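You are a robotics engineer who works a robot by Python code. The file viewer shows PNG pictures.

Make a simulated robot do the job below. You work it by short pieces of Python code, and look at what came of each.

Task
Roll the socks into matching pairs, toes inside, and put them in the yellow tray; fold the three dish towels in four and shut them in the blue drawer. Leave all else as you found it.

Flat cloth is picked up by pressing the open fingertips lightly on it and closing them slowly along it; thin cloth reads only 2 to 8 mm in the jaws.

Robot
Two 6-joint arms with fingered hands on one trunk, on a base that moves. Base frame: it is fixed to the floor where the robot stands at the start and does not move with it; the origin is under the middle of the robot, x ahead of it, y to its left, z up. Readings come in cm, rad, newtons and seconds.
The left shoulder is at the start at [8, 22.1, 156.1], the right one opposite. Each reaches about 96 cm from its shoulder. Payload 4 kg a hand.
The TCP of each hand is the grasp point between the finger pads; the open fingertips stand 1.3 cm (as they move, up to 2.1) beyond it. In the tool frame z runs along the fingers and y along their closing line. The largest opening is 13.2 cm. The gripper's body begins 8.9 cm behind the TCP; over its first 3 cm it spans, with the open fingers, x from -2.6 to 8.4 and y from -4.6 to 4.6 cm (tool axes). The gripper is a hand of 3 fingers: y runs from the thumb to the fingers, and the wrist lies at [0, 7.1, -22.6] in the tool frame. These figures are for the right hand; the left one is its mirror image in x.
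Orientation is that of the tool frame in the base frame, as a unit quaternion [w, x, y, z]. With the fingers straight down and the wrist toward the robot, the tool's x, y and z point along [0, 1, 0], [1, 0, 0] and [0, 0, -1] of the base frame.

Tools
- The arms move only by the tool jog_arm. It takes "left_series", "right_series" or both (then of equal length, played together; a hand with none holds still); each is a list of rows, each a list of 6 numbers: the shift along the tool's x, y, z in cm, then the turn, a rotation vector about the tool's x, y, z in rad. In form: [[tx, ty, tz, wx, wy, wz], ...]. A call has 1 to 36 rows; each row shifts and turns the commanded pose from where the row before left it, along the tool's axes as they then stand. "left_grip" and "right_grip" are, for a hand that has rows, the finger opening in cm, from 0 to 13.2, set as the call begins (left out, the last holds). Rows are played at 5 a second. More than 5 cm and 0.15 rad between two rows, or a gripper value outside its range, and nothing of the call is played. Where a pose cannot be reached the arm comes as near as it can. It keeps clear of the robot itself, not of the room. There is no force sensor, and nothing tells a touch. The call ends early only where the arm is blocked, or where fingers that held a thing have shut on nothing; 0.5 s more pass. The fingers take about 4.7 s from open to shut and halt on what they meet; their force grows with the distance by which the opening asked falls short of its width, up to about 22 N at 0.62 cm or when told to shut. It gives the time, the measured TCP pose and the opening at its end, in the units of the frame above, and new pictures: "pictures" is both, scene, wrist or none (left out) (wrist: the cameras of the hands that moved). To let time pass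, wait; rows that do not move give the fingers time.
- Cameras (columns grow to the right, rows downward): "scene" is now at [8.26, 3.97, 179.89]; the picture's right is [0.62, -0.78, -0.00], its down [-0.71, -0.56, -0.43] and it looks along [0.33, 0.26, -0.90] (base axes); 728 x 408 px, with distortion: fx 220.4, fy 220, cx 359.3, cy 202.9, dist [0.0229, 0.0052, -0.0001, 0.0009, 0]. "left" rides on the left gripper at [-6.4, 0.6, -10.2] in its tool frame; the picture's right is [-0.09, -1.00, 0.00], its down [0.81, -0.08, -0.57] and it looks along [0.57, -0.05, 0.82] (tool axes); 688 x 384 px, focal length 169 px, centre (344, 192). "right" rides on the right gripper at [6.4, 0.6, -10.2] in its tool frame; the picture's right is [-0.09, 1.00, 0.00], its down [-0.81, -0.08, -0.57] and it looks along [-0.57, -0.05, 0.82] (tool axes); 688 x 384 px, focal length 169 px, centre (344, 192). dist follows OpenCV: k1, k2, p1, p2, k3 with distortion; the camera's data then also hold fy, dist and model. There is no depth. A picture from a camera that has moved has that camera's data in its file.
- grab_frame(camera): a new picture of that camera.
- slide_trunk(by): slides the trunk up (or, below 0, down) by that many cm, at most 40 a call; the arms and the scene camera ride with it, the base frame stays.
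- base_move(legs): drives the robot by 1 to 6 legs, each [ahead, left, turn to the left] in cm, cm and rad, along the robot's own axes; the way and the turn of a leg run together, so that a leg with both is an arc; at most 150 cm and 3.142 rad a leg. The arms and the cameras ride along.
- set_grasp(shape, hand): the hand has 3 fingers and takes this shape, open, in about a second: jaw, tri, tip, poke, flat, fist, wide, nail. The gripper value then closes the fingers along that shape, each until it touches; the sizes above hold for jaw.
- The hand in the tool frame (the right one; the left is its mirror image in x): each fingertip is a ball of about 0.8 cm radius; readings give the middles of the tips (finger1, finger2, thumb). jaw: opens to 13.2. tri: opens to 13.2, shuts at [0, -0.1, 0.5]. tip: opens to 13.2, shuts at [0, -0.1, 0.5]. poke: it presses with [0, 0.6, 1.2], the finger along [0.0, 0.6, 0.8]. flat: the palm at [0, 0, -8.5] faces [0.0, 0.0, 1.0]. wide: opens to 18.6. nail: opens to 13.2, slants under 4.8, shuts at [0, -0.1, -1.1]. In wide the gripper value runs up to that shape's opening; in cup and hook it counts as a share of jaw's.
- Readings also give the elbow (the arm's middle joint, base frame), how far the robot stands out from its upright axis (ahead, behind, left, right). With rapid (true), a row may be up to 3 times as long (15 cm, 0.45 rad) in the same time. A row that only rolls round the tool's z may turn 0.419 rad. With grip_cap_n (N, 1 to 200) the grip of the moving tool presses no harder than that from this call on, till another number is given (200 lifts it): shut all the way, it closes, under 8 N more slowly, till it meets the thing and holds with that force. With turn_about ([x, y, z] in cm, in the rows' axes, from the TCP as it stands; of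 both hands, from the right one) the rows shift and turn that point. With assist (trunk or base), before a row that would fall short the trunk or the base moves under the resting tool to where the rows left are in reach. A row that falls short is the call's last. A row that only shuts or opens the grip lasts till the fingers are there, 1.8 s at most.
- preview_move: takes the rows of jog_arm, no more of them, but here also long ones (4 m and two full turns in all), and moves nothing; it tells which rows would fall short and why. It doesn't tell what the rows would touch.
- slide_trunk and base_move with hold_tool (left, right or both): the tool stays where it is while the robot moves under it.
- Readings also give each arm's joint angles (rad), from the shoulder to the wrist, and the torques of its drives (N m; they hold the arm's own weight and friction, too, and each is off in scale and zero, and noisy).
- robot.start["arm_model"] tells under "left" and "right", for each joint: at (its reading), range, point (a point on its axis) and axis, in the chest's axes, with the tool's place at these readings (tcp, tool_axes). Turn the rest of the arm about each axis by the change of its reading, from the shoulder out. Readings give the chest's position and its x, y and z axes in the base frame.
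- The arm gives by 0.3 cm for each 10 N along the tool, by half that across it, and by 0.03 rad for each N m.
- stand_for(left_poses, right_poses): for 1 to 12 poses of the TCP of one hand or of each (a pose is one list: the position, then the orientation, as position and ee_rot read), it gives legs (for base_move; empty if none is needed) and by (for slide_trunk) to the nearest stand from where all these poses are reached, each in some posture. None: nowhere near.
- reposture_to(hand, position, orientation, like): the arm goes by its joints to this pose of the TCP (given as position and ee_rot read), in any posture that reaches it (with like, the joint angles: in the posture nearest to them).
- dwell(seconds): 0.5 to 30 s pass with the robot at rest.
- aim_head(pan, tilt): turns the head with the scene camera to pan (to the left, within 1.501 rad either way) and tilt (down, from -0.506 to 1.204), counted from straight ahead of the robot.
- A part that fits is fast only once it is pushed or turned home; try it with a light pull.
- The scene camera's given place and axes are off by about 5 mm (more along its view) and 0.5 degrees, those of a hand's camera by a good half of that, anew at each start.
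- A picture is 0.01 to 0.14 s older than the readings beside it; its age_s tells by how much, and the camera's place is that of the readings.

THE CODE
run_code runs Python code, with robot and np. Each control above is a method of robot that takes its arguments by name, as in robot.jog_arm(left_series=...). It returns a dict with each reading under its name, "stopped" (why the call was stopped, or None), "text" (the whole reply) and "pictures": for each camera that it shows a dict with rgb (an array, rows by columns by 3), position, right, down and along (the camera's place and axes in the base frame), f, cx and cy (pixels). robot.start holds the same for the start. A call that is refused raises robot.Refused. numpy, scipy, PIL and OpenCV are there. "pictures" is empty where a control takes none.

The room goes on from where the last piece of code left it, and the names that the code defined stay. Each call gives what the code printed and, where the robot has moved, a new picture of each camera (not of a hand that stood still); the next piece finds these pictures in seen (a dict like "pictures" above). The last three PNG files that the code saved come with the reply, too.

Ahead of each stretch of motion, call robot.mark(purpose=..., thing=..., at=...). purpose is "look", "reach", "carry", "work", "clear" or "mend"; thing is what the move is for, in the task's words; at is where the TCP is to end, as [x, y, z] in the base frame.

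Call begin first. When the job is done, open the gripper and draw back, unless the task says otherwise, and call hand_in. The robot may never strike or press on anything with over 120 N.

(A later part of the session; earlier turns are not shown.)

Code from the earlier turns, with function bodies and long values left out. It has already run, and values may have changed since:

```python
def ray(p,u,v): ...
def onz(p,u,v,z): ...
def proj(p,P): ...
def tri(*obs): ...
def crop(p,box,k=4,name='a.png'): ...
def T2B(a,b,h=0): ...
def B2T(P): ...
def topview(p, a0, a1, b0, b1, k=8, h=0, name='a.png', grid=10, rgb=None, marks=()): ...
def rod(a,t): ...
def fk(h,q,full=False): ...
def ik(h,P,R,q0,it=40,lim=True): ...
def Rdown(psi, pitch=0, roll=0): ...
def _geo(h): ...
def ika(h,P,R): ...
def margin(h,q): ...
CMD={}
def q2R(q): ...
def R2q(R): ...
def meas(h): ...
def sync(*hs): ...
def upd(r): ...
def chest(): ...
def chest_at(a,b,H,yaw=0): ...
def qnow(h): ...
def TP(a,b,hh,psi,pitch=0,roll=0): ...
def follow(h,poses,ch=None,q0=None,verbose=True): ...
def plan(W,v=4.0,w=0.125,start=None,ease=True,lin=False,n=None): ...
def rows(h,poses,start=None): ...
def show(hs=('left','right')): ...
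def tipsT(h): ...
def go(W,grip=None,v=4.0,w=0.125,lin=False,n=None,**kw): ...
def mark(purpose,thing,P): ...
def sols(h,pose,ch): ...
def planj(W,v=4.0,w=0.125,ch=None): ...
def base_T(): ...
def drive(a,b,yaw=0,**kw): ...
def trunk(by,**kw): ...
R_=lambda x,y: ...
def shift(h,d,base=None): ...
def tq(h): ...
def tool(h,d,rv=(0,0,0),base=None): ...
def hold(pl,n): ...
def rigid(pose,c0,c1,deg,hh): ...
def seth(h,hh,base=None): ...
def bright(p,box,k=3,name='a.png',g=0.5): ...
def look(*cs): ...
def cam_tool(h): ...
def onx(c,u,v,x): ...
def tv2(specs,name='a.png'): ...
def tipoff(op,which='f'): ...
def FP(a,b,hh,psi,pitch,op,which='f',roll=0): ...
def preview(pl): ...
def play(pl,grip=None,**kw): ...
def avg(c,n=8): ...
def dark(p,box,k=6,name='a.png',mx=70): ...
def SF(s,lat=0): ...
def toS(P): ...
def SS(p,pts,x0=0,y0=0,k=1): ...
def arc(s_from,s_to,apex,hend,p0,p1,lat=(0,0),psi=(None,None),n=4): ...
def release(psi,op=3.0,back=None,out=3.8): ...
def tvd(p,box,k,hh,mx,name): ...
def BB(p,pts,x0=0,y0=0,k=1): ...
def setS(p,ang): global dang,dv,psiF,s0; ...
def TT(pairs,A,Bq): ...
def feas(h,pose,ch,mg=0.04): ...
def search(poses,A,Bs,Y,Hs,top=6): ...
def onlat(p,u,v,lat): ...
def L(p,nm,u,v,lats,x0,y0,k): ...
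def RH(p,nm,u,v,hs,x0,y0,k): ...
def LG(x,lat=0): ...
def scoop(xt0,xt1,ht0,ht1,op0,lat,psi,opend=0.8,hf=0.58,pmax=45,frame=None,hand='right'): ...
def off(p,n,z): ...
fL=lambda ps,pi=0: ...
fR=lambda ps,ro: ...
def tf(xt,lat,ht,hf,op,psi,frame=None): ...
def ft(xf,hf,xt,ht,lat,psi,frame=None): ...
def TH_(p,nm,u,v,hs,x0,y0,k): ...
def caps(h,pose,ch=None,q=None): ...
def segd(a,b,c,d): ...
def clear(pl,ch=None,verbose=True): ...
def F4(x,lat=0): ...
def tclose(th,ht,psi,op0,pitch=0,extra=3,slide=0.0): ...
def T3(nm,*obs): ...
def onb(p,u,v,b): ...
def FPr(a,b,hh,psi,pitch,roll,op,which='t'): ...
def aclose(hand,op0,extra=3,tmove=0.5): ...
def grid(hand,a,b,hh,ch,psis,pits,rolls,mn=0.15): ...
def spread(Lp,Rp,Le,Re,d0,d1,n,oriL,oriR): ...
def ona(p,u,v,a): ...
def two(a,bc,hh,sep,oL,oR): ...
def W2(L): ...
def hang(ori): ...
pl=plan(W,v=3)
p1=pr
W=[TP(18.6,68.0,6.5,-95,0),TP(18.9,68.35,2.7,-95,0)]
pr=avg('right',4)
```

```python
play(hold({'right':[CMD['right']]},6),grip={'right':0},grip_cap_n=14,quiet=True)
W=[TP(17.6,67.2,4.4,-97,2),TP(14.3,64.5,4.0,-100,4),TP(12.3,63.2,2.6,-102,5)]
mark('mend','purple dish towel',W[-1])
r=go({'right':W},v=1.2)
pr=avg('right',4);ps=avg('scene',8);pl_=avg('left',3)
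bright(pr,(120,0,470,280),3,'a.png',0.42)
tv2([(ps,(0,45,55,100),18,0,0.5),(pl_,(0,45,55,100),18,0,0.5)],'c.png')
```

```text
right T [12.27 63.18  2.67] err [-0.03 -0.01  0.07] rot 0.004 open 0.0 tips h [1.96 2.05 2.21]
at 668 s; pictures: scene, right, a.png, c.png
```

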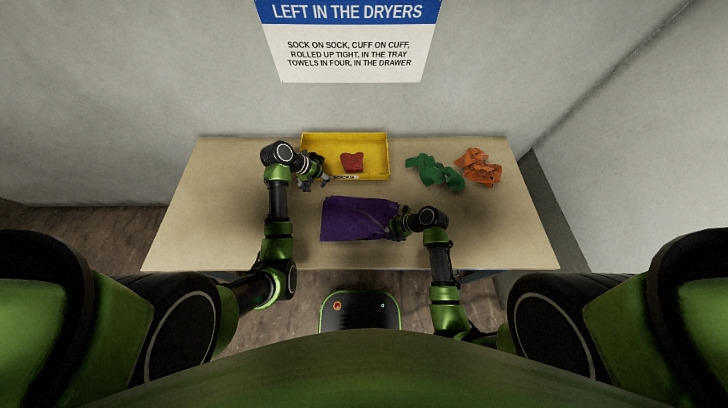

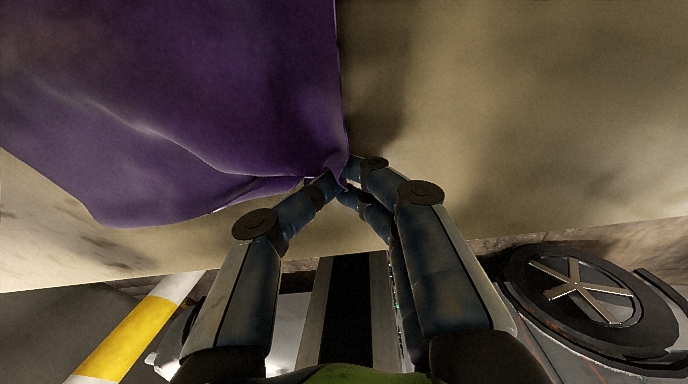

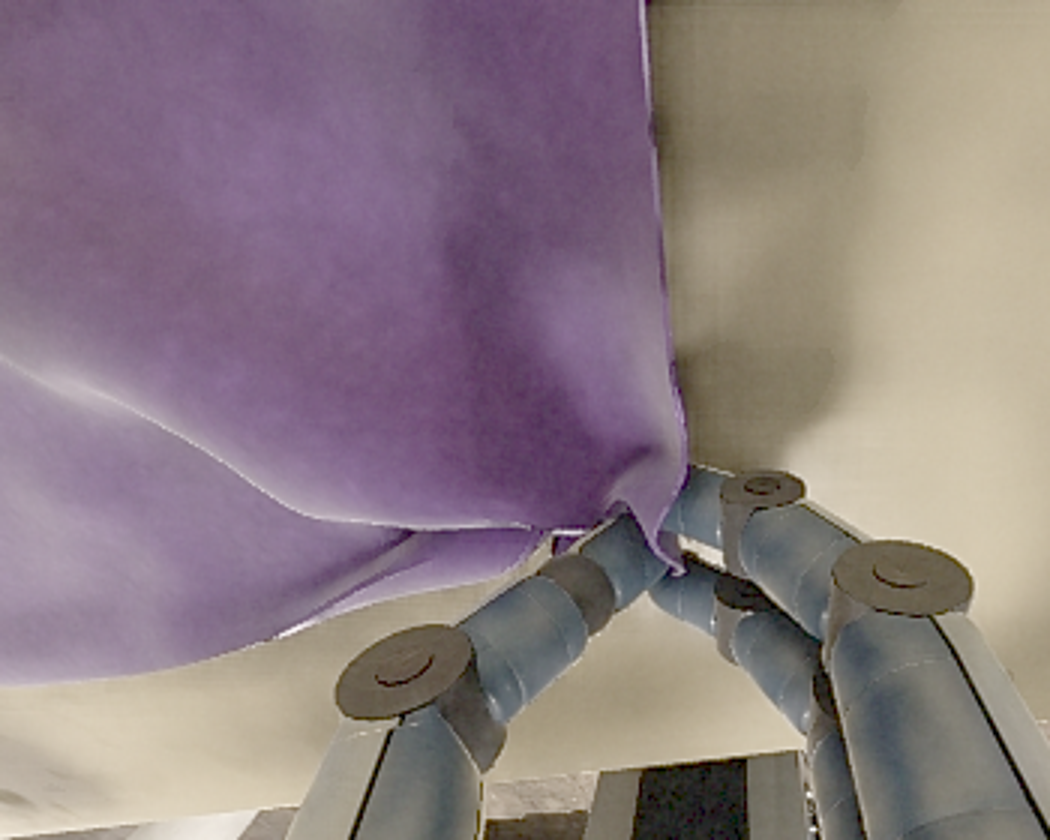

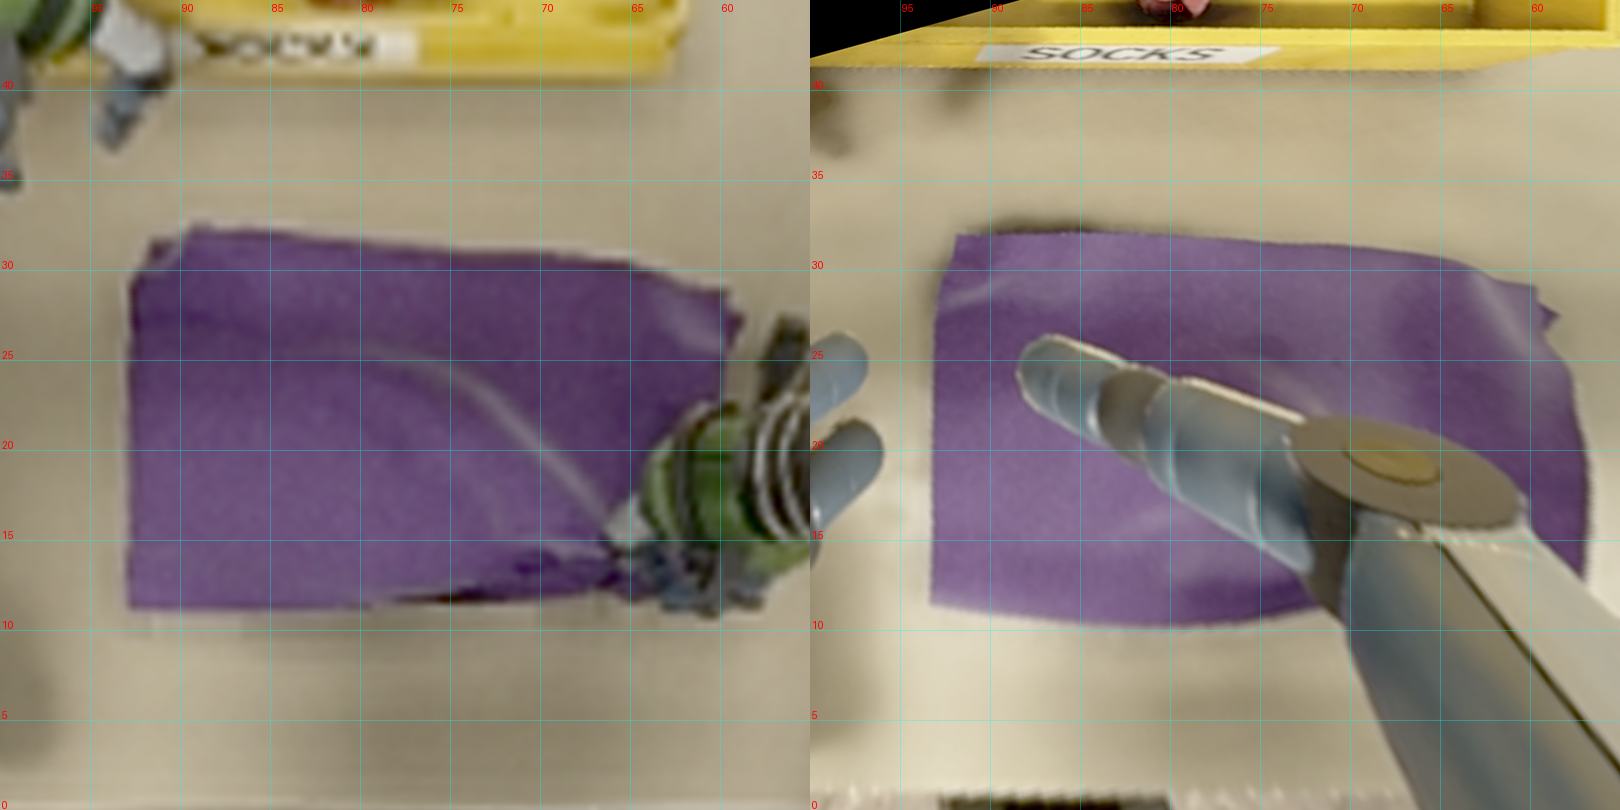

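```python
mark('clear','purple dish towel',TP(20,55,16,-95,8,6))
play(plan({'right':[TP(12.3,62.7,3.0,-102,5)]},n=6,ease=False),grip={'right':3.2},quiet=True)
r=go({'right':[TP(12.5,61.5,6.5,-101,6),TP(22,56,16,-95,8,8)]},v=[1.6,3])
pr=avg('right',4);ps=avg('scene',8)
tv2([(ps,(0,45,55,100),18,0,0.5),(pr,(0,45,55,100),18,0,0.5)],'c.png')
```

```text
right T [21.91 55.88 15.99] err [-0.1  -0.11 -0.01] rot 0.005 open 3.15 tips h [15.23 14.95 15.96]
at 672 s; pictures: scene, right, c.png
```

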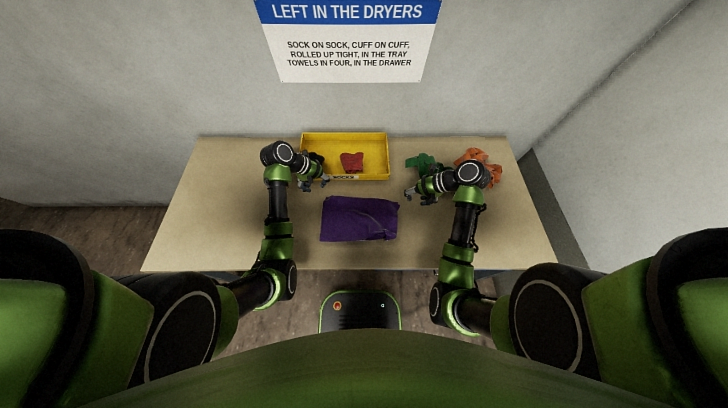

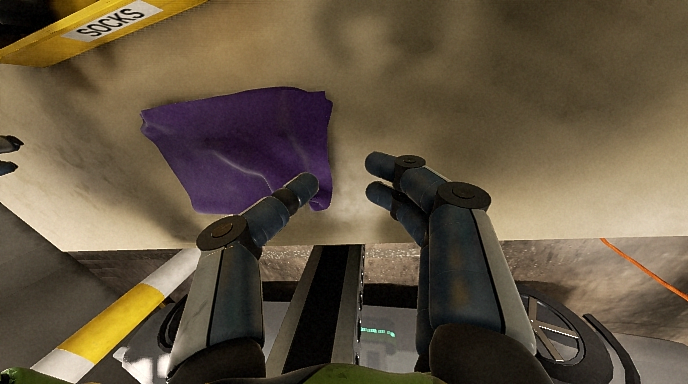

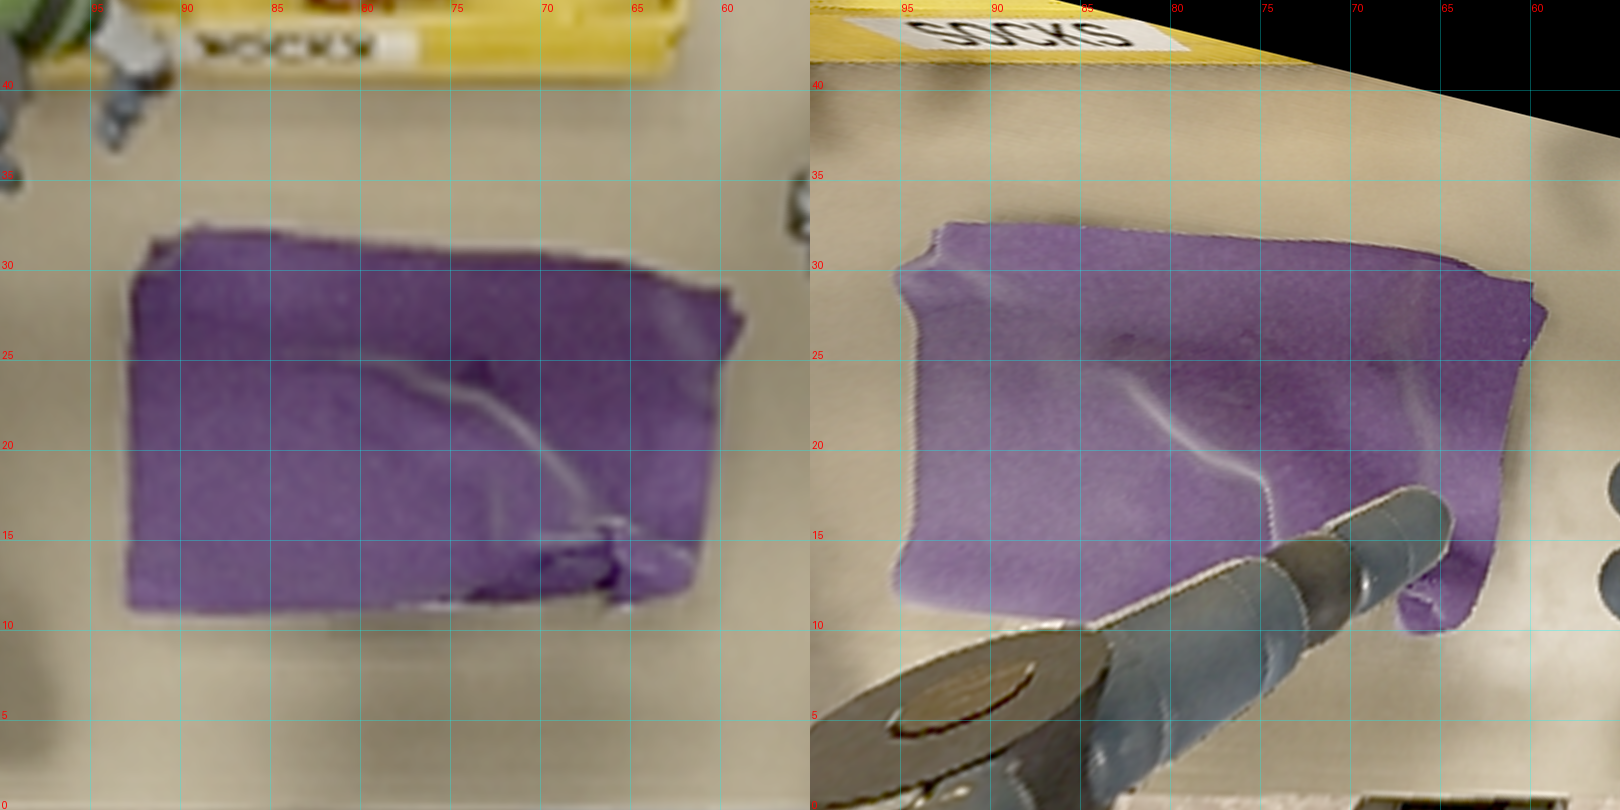

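```python
mark('reach','green dish towel',TP(48,56,10,100,20))
r=drive(-13,60,0);show()
pr=avg('right',6);ps=avg('scene',8);pl_=avg('left',6)
tv2([(ps,(28,66,22,62),20,1,0.6),(pr,(28,66,22,62),20,1,0.55)],'c.png')
bright(pl_,(380,0,688,200),4,'a.png',0.5)
bright(ps,(360,155,470,235),10,'b.png',0.55)
```

```text
base [-12.94  60.43  -0.01]
left T [41.97 77.54 13.96] err [0. 0. 0.] rot 0.000 open 3.41 tips h [13.56 13.26 13.57]
right T [34.98 39.45 15.89] err [0. 0. 0.] rot 0.000 open 3.15 tips h [15.13 14.83 15.87]
at 674 s; pictures: scene, right, left, c.png, a.png, b.png
```

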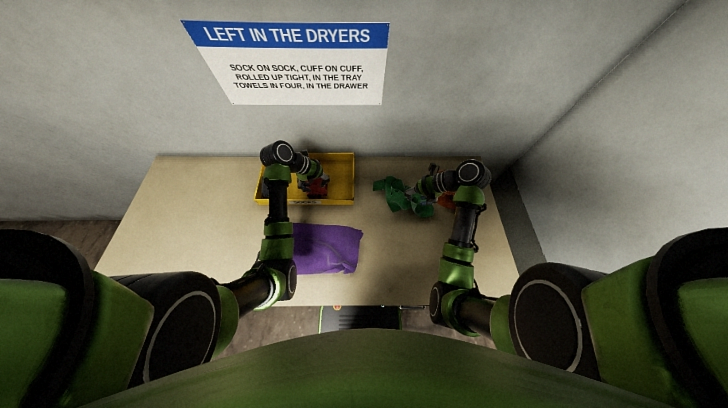

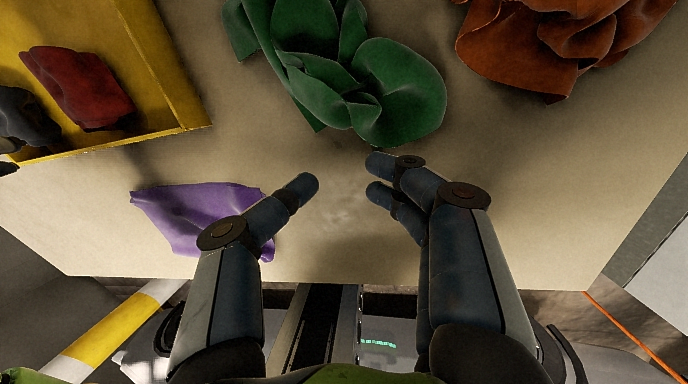

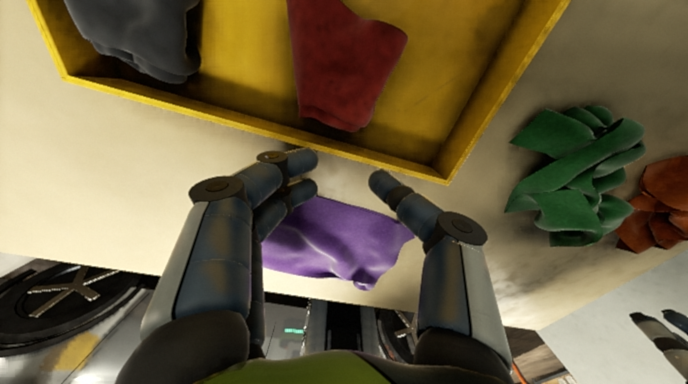

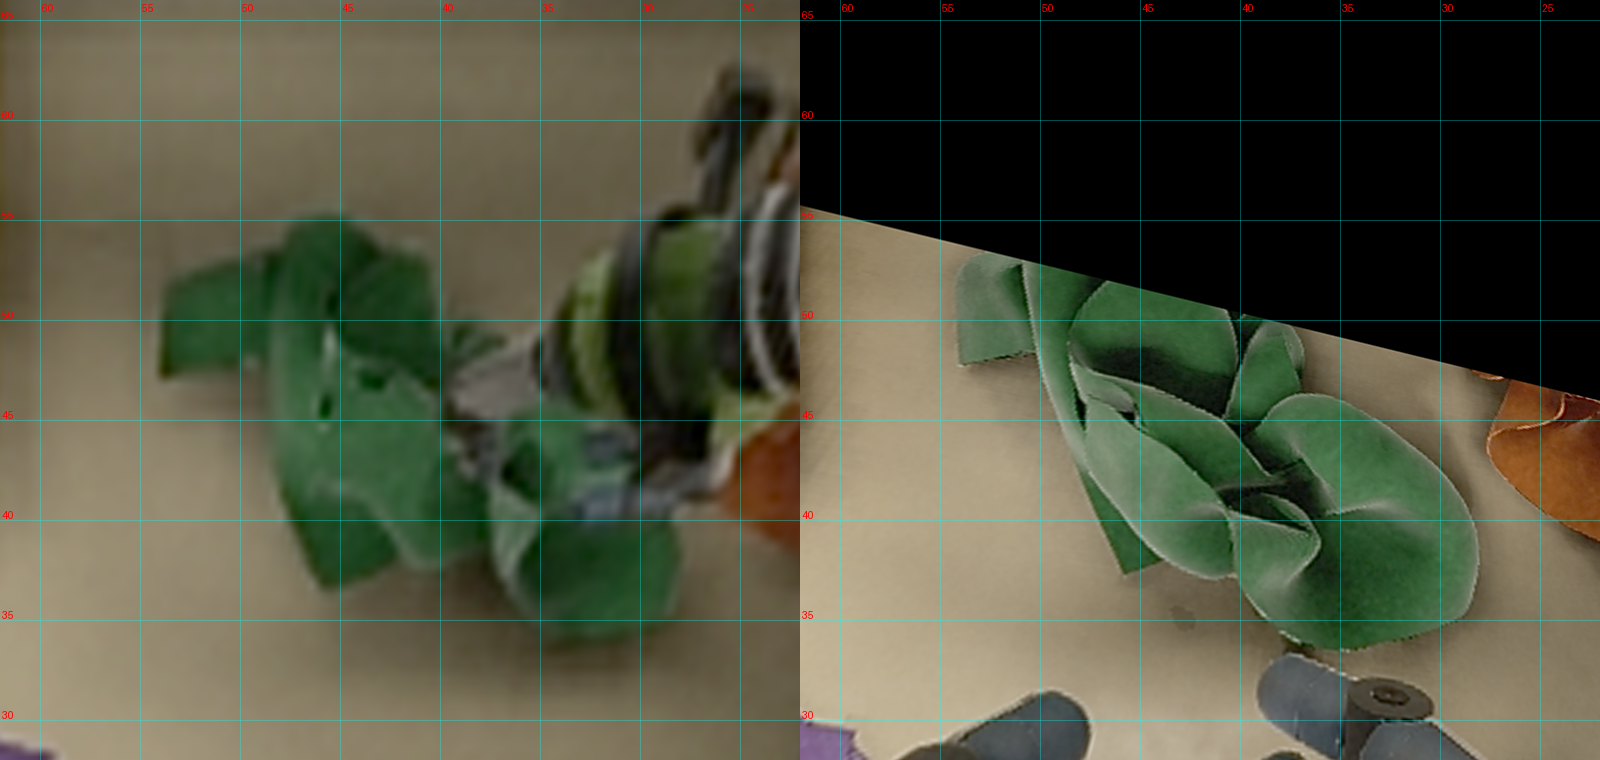

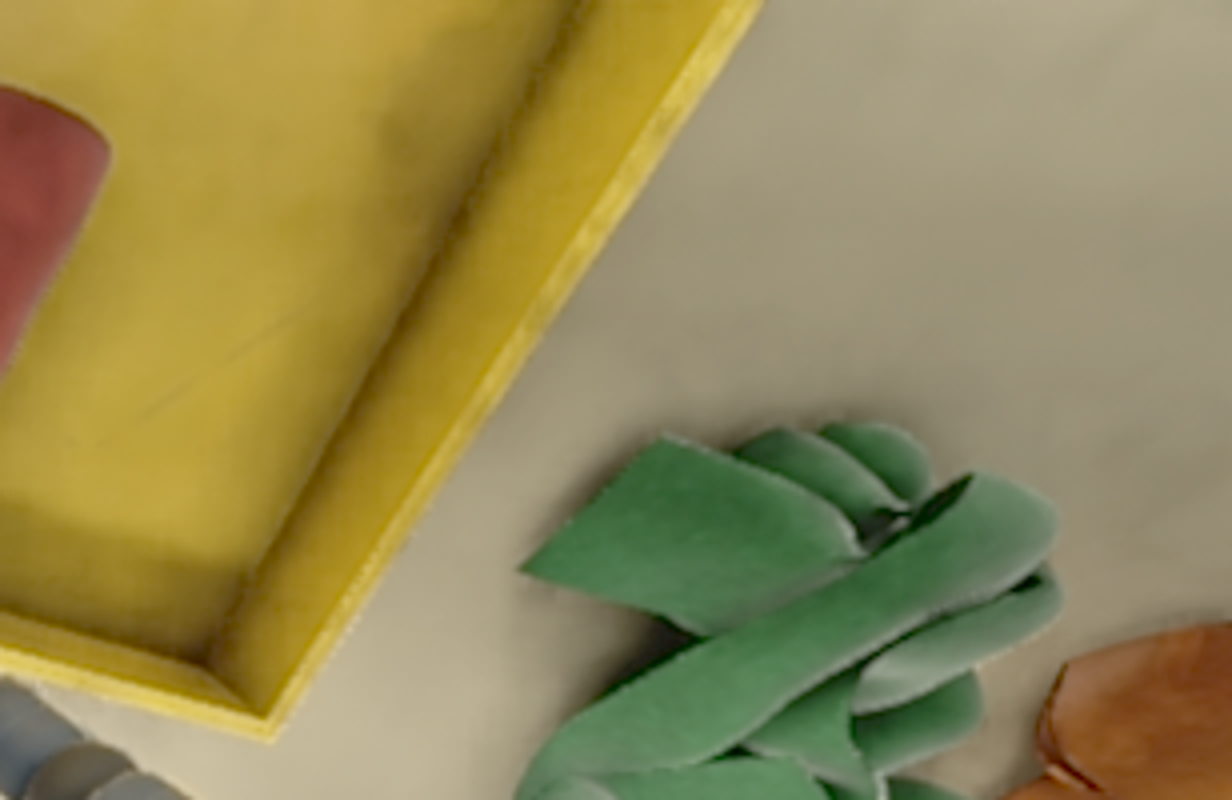

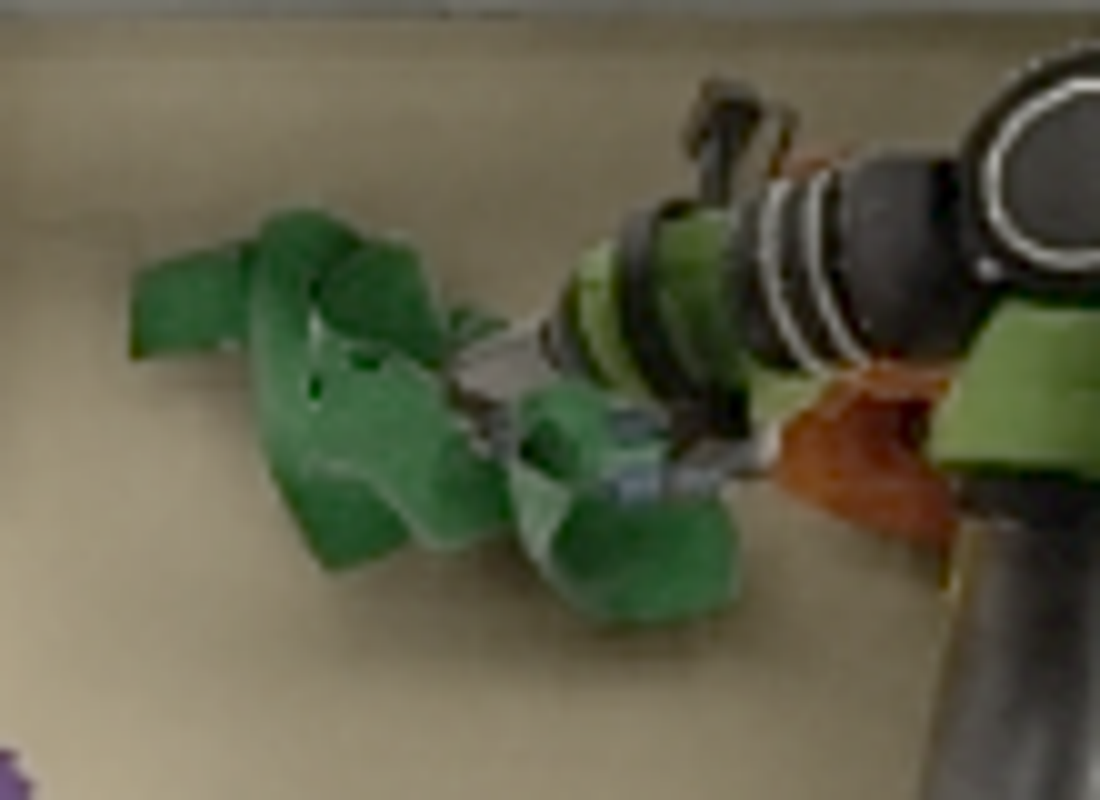

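```python
bright(pr,(200,0,340,140),6,'a.png',0.5)
T3('G2',(pl_,510,142.5),(pr,240,62.5));T3('G2',(pl_,510,142.5),(ps,373.2,190.7));T3('fold end',(pl_,546.3,108.8),(ps,373.3,182.8));T3('near hem',(pl_,380+660/4,612/4),(ps,382.5,189.5))
T3('G1',(pl_,504,212),(pr,316.5,133))
TH_(pl_,'flap top',850,550,[2,3,4,5],380,0,4);TH_(pl_,'bar edge',700,640,[2,3,4,5],380,0,4)
```

```text
G2 [47.8 54.3  0.3] [0. 0.]
G2 [47.9 53.6 -0.5] [0.02 0.02]
fold end [52.3 53.3  0.2] [0.52 0.52]
near hem [47.8 49.4  1.1] [0.21 0.21]
G1 [37.1 46.   0.1] [0.05 0.05]
flap top [array([51.3, 46. ,  2. ]), array([51.1, 47.4,  3. ]), array([50.9, 48.9,  4. ]), array([50.7, 50.4,  5. ])]
bar edge [array([47.5, 48.1,  2. ]), array([47.5, 49.5,  3. ]), array([47.4, 50.8,  4. ]), array([47.4, 52.2,  5. ])]
at 674 s; pictures: a.png
```

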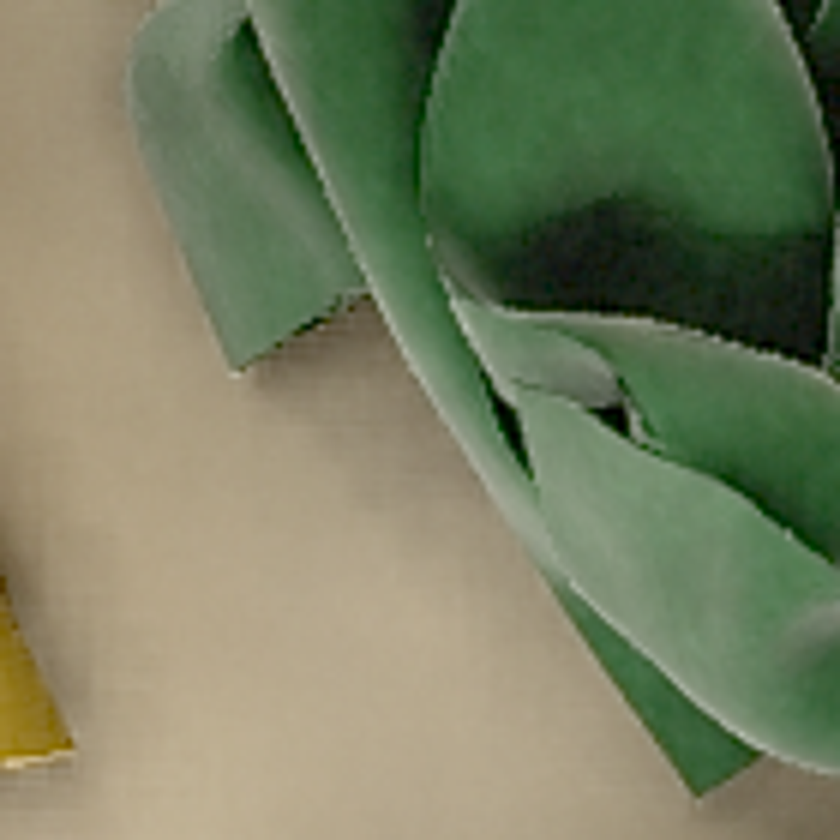

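```python
W={'left':[TP(46,62,12,100,0,-5),TP(48.5,53.5,7.5,97,0,0)],'right':[TP(31,38,18,-95,12,8),TP(26,37,20,-98,18,8)]}
pl=plan(W,v=3.5);follow('left',pl['left']);follow('right',pl['right']);clear(pl)
mark('reach','green dish towel',TP(49.4,51.5,1,97,0))
r=play(pl,grip={'left':2.3})
pl_=avg('left',6)
bright(pl_,(280,40,540,260),4,'a.png',0.55)
tv2([(pl_,(42,60,42,60),45,0.3,0.55)],'c.png')
```

```text
left n 9 margins [1.48 1.34 0.81 2.18 0.33 0.97] maxstep 0.17 end [-0.39  0.54  1.04  0.63 -1.26  1.98] min|q6| 1.26
right n 9 margins [1.38 0.99 0.33 1.7  0.   1.24] maxstep 0.06 end [ 0.49 -0.16  2.24  1.16 -2.    1.76] min|q6| 1.86
clearance (np.float64(20.6), 6, 'wrist', 'cam')
left T [48.4  53.57  7.52] err [-0.09  0.09  0.02] rot 0.005 open 2.29 tips h [7.01 7.04 7.1 ]
right T [25.86 37.08 20.11] err [-0.13  0.1   0.11] rot 0.004 open 3.15 tips h [18.96 18.69 20.52]
at 677 s; pictures: scene, right, left, a.png, c.png
```

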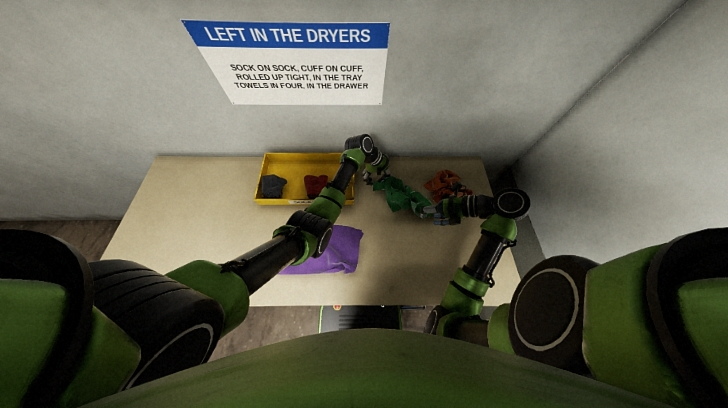

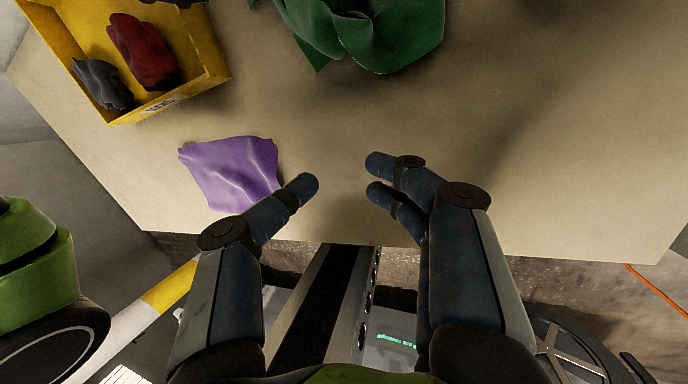

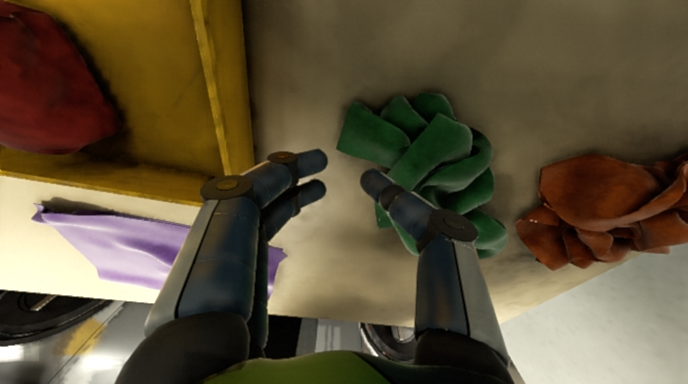

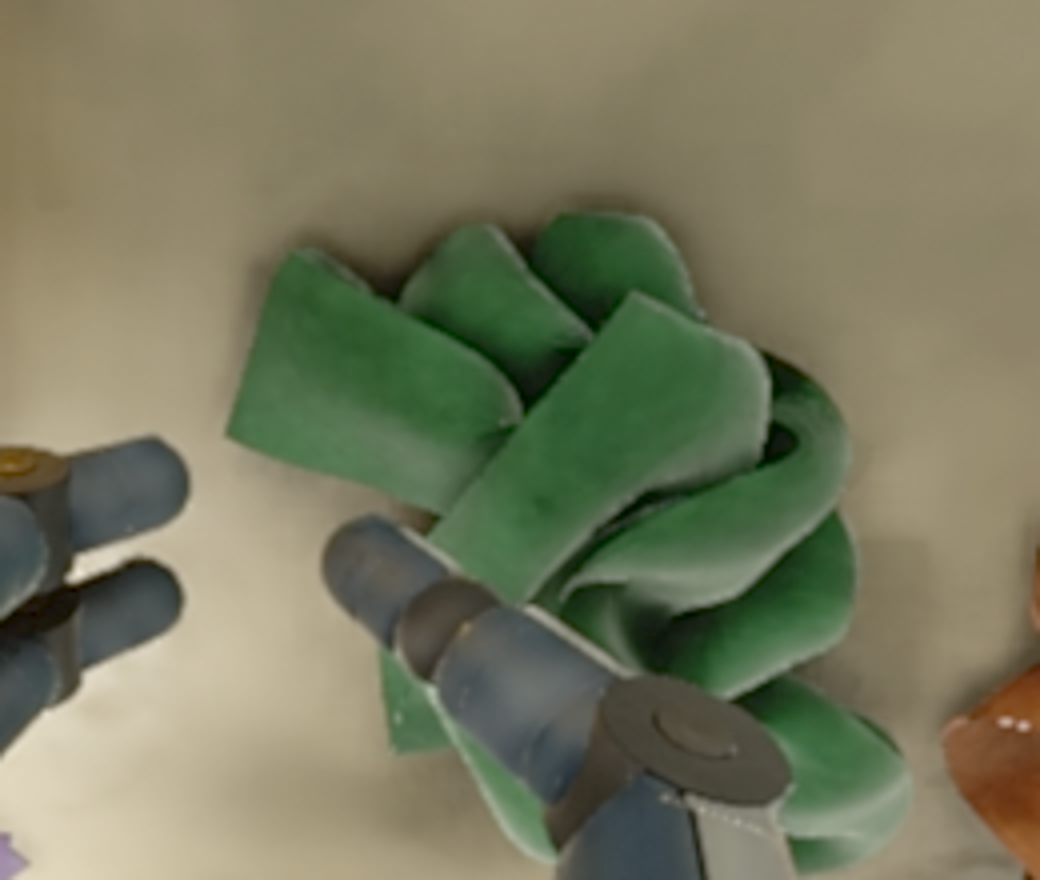

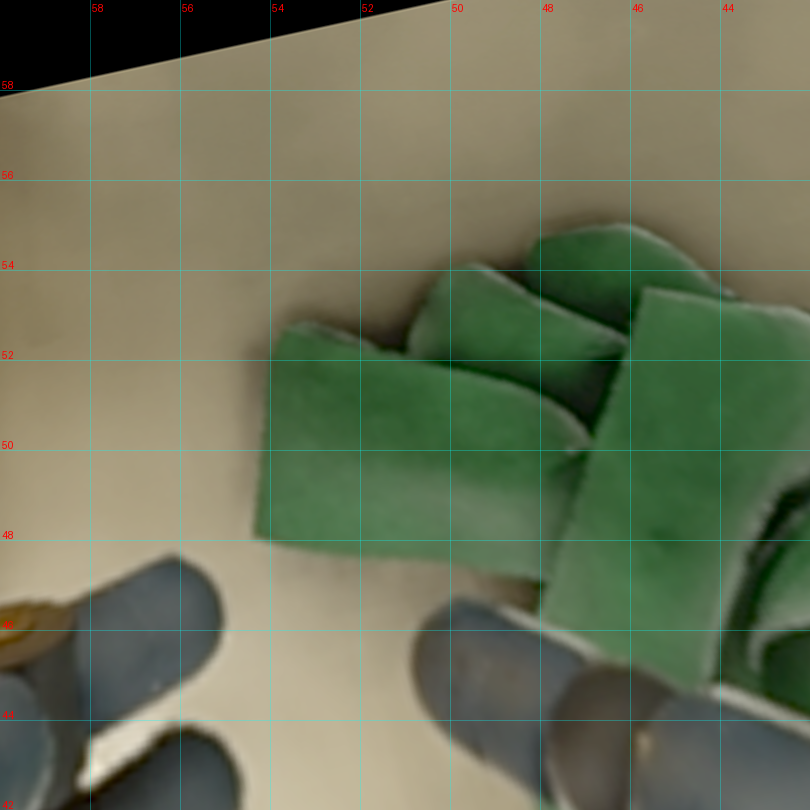

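```python
psi=92;op=2.3
W=[FP(49.55,53.4,3.2,psi,0,op),FP(49.55,53.35,0.27,psi,0,op)]
go({'left':W},v=[2,0.9],quiet=True);print(tipsT('left'))
p0=avg('left',3);bright(p0,(250,60,470,260),4,'b.png',0.55)
mark('work','green dish towel',TP(47,55,8,95,10))
r=play(hold({'left':[shift('left',[0,0.2,0.02])]},6),grip={'left':0},grip_cap_n=14);print(tipsT('left'))
pl_=avg('left',3)
bright(pl_,(250,60,470,260),4,'a.png',0.55)
```

```text
[[50.7  53.22  0.69]
 [48.29 53.26  0.71]
 [49.64 49.44  0.93]]
left T [49.74 51.65  1.11] err [0.12 0.02 0.3 ] rot 0.009 open 0.49 tips h [0.7  0.7  0.95]
[[50.91 51.91  0.7 ]
 [48.59 51.76  0.7 ]
 [49.77 50.24  0.95]]
at 681 s; pictures: scene, left, b.png, a.png
```

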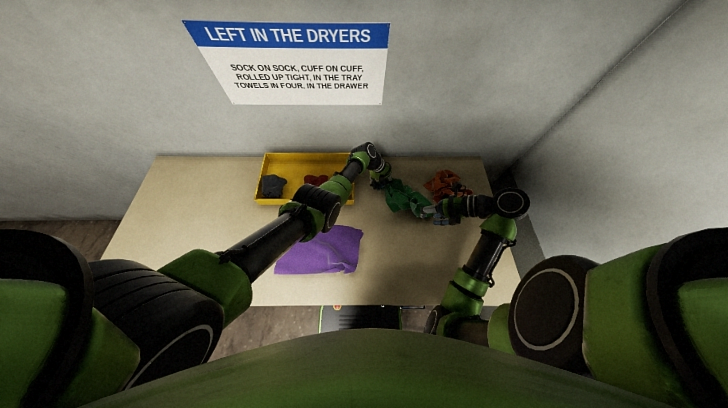

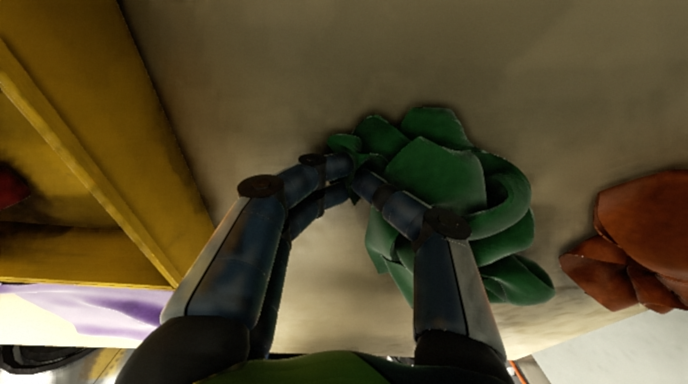

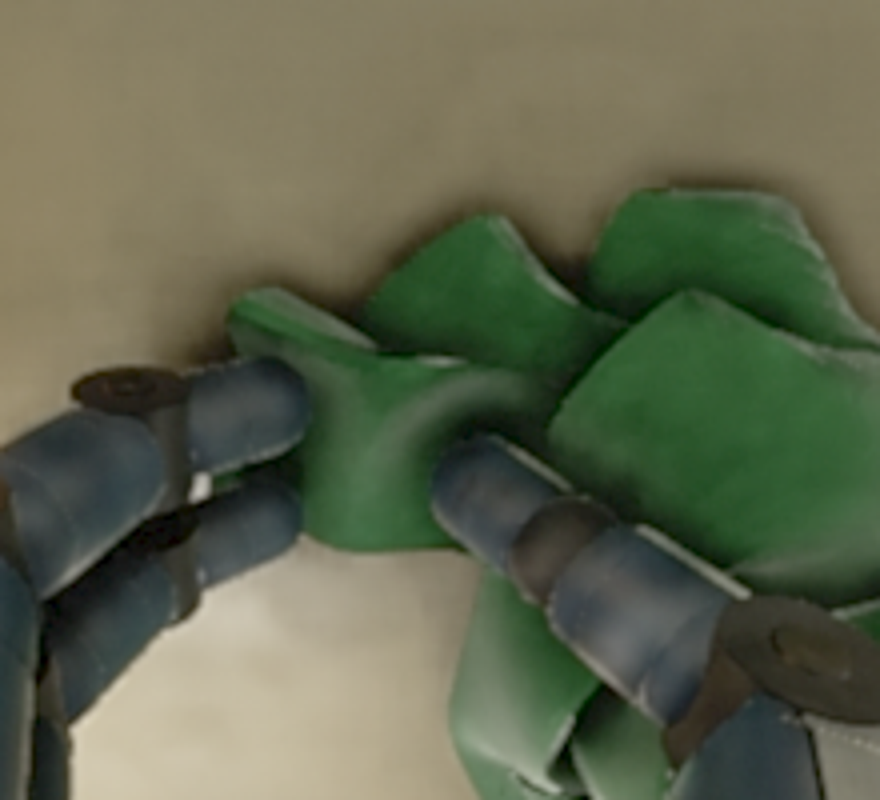

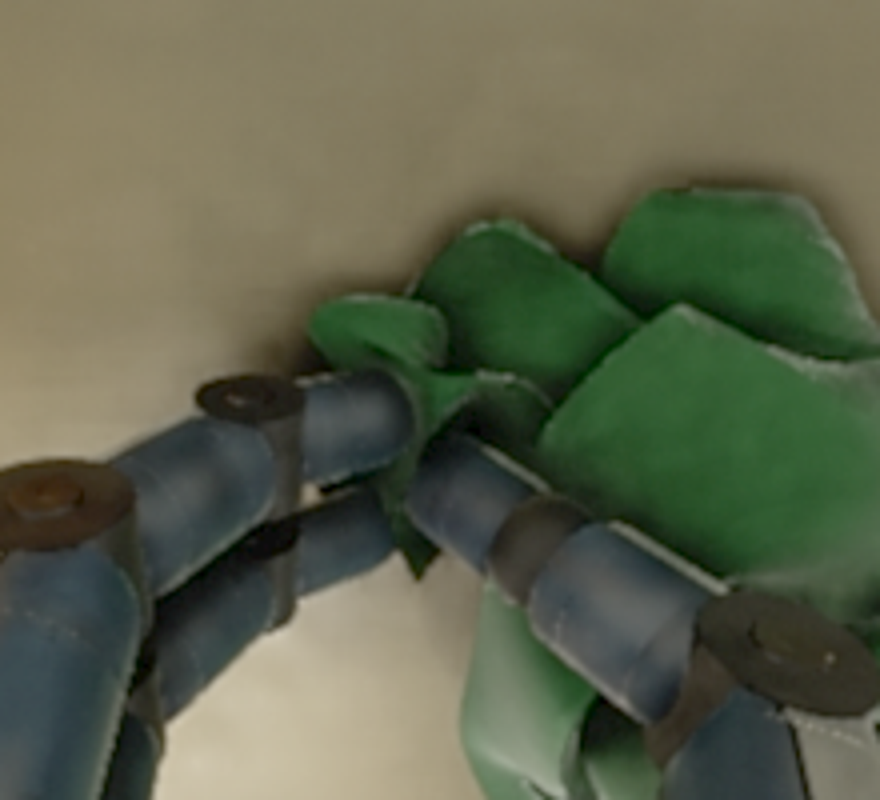

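```python
r=go({'left':[shift('left',[0,0.3,1.6]),TP(48,53,9,94,8)]},v=[0.6,2.2]);
p0=avg('left',2);bright(p0,(250,60,520,280),3,'c.png',0.55)
trunk(10)
mark('work','green dish towel',TP(30,62,57,92,70))
Wl=[TP(42,53,36,96,32),TP(33,57,50,94,56),TP(29,64,58,92,70)]
Wr=[TP(26,39,29,-100,26,8),TP(26,41,30,-104,45,4),TP(25,43,32,-108,60,0)]
pl=plan({'left':Wl,'right':Wr},v=3.4);follow('left',pl['left']);follow('right',pl['right']);clear(pl)
r=play(pl)
pl_=avg('left',3);pr=avg('right',4);ps=avg('scene',4)
bright(pr,(0,0,688,384),2,'a.png',0.55);bright(ps,(280,120,460,300),5,'b.png',0.55)
```

```text
left T [47.86 53.09  9.05] err [-0.13  0.1   0.05] rot 0.003 open 0.31 tips h [8.6  8.65 9.1 ]
chest [45.87, 49.7, 156.11]
left n 15 margins [1.53 1.25 0.28 0.96 0.58 0.62] maxstep 0.14 end [ 0.16  0.1   2.29  1.9  -1.4   2.38] min|q6| 1.32
right n 15 margins [1.23 0.9  0.34 1.06 0.01 1.24] maxstep 0.07 end [ 0.63 -0.26  1.96  1.8  -1.86  1.76] min|q6| 1.86
clearance (np.float64(18.1), 5, 'fing', 'fing')
left T [28.92 63.91 58.06] err [-0.09 -0.08  0.06] rot 0.005 open 0.31 tips h [57.76 57.98 59.21]
right T [25.04 43.   32.1 ] err [ 0.04 -0.01  0.1 ] rot 0.002 open 3.15 tips h [29.69 29.75 34.08]
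at 694 s; pictures: scene, right, left, c.png, a.png, b.png
```

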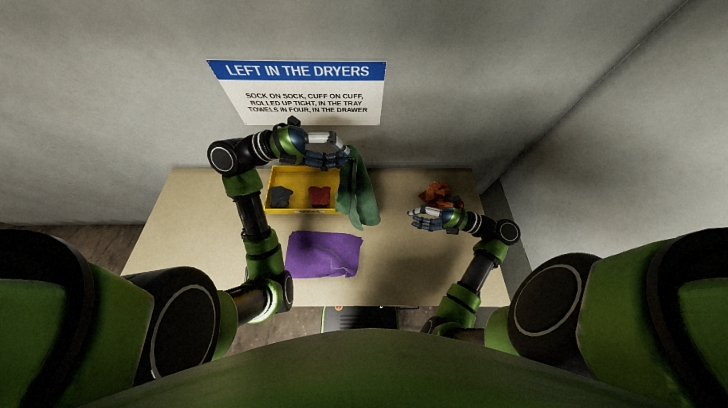

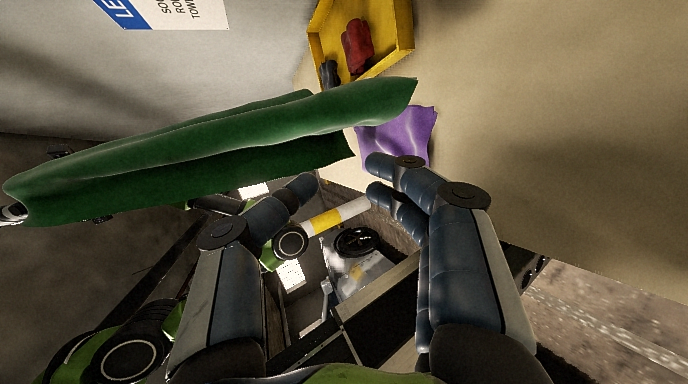

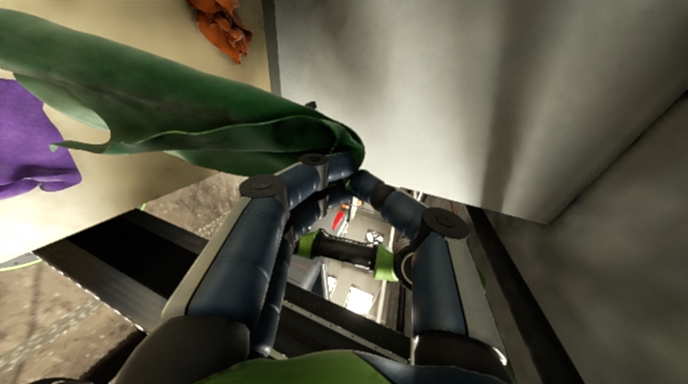

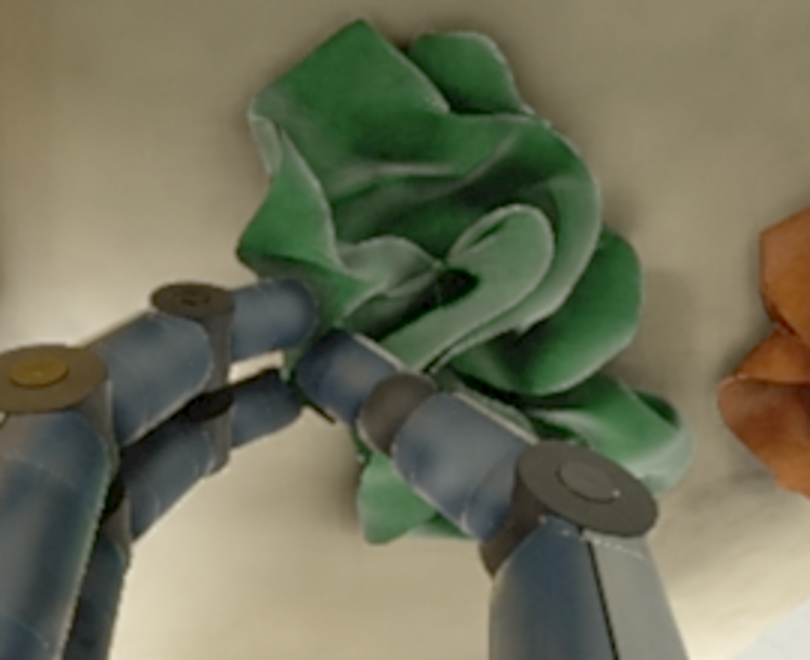

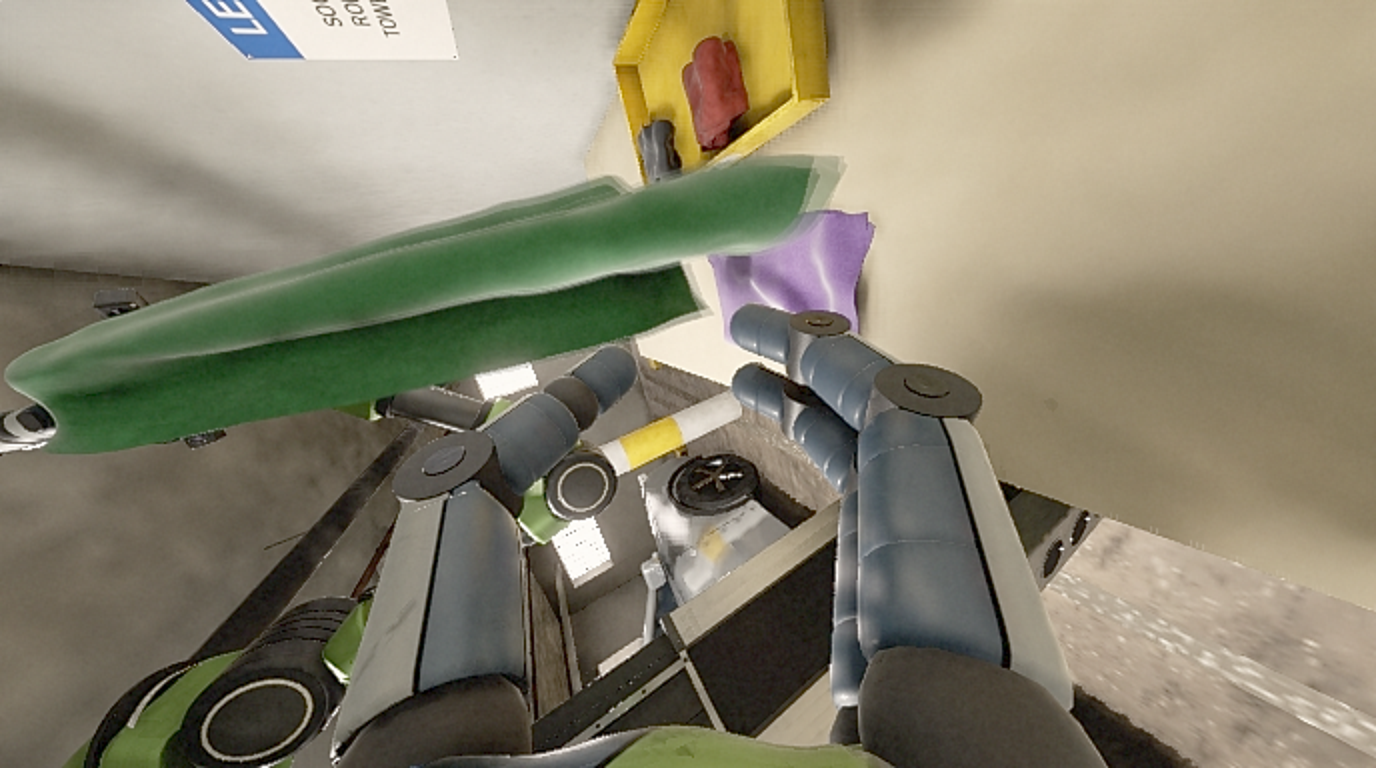

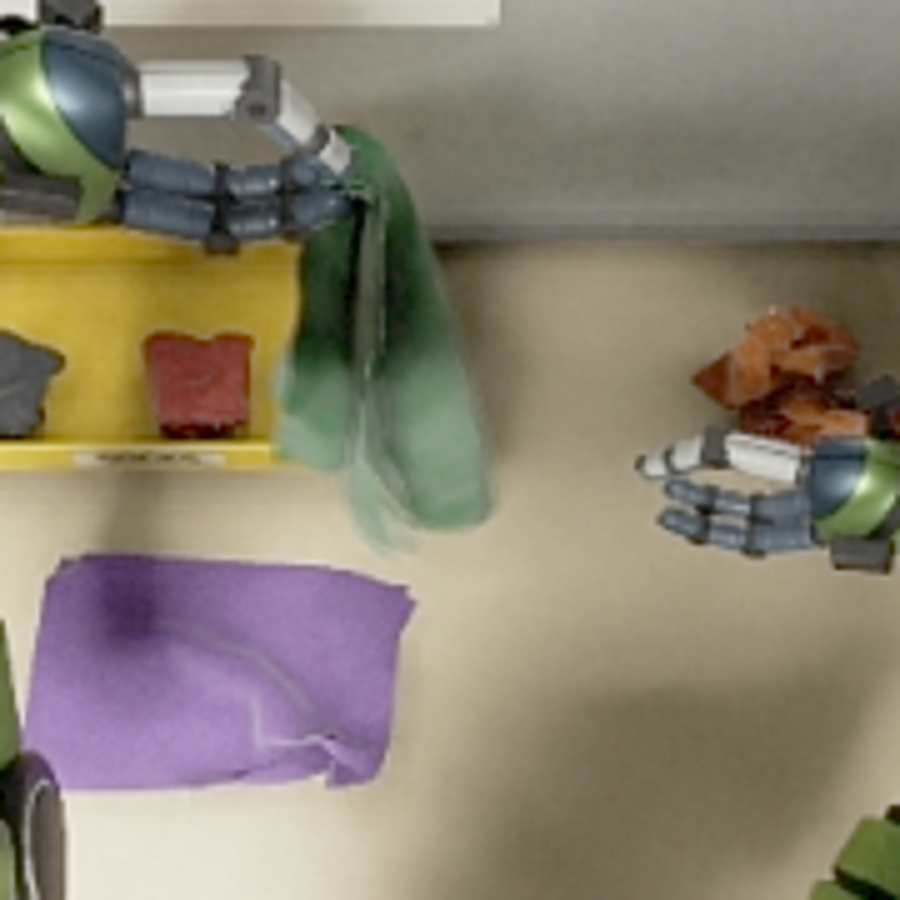

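```python
upd(robot.dwell(seconds=3))
pl_=avg('left',3);pr=avg('right',3);ps=avg('scene',5)
bright(pr,(180,50,450,200),5,'a.png',0.42);bright(ps,(320,135,400,240),9,'b.png',0.55);bright(pl_,(0,0,380,210),3,'c.png',0.5)
```

```text
at 699 s; pictures: scene, a.png, b.png, c.png
```

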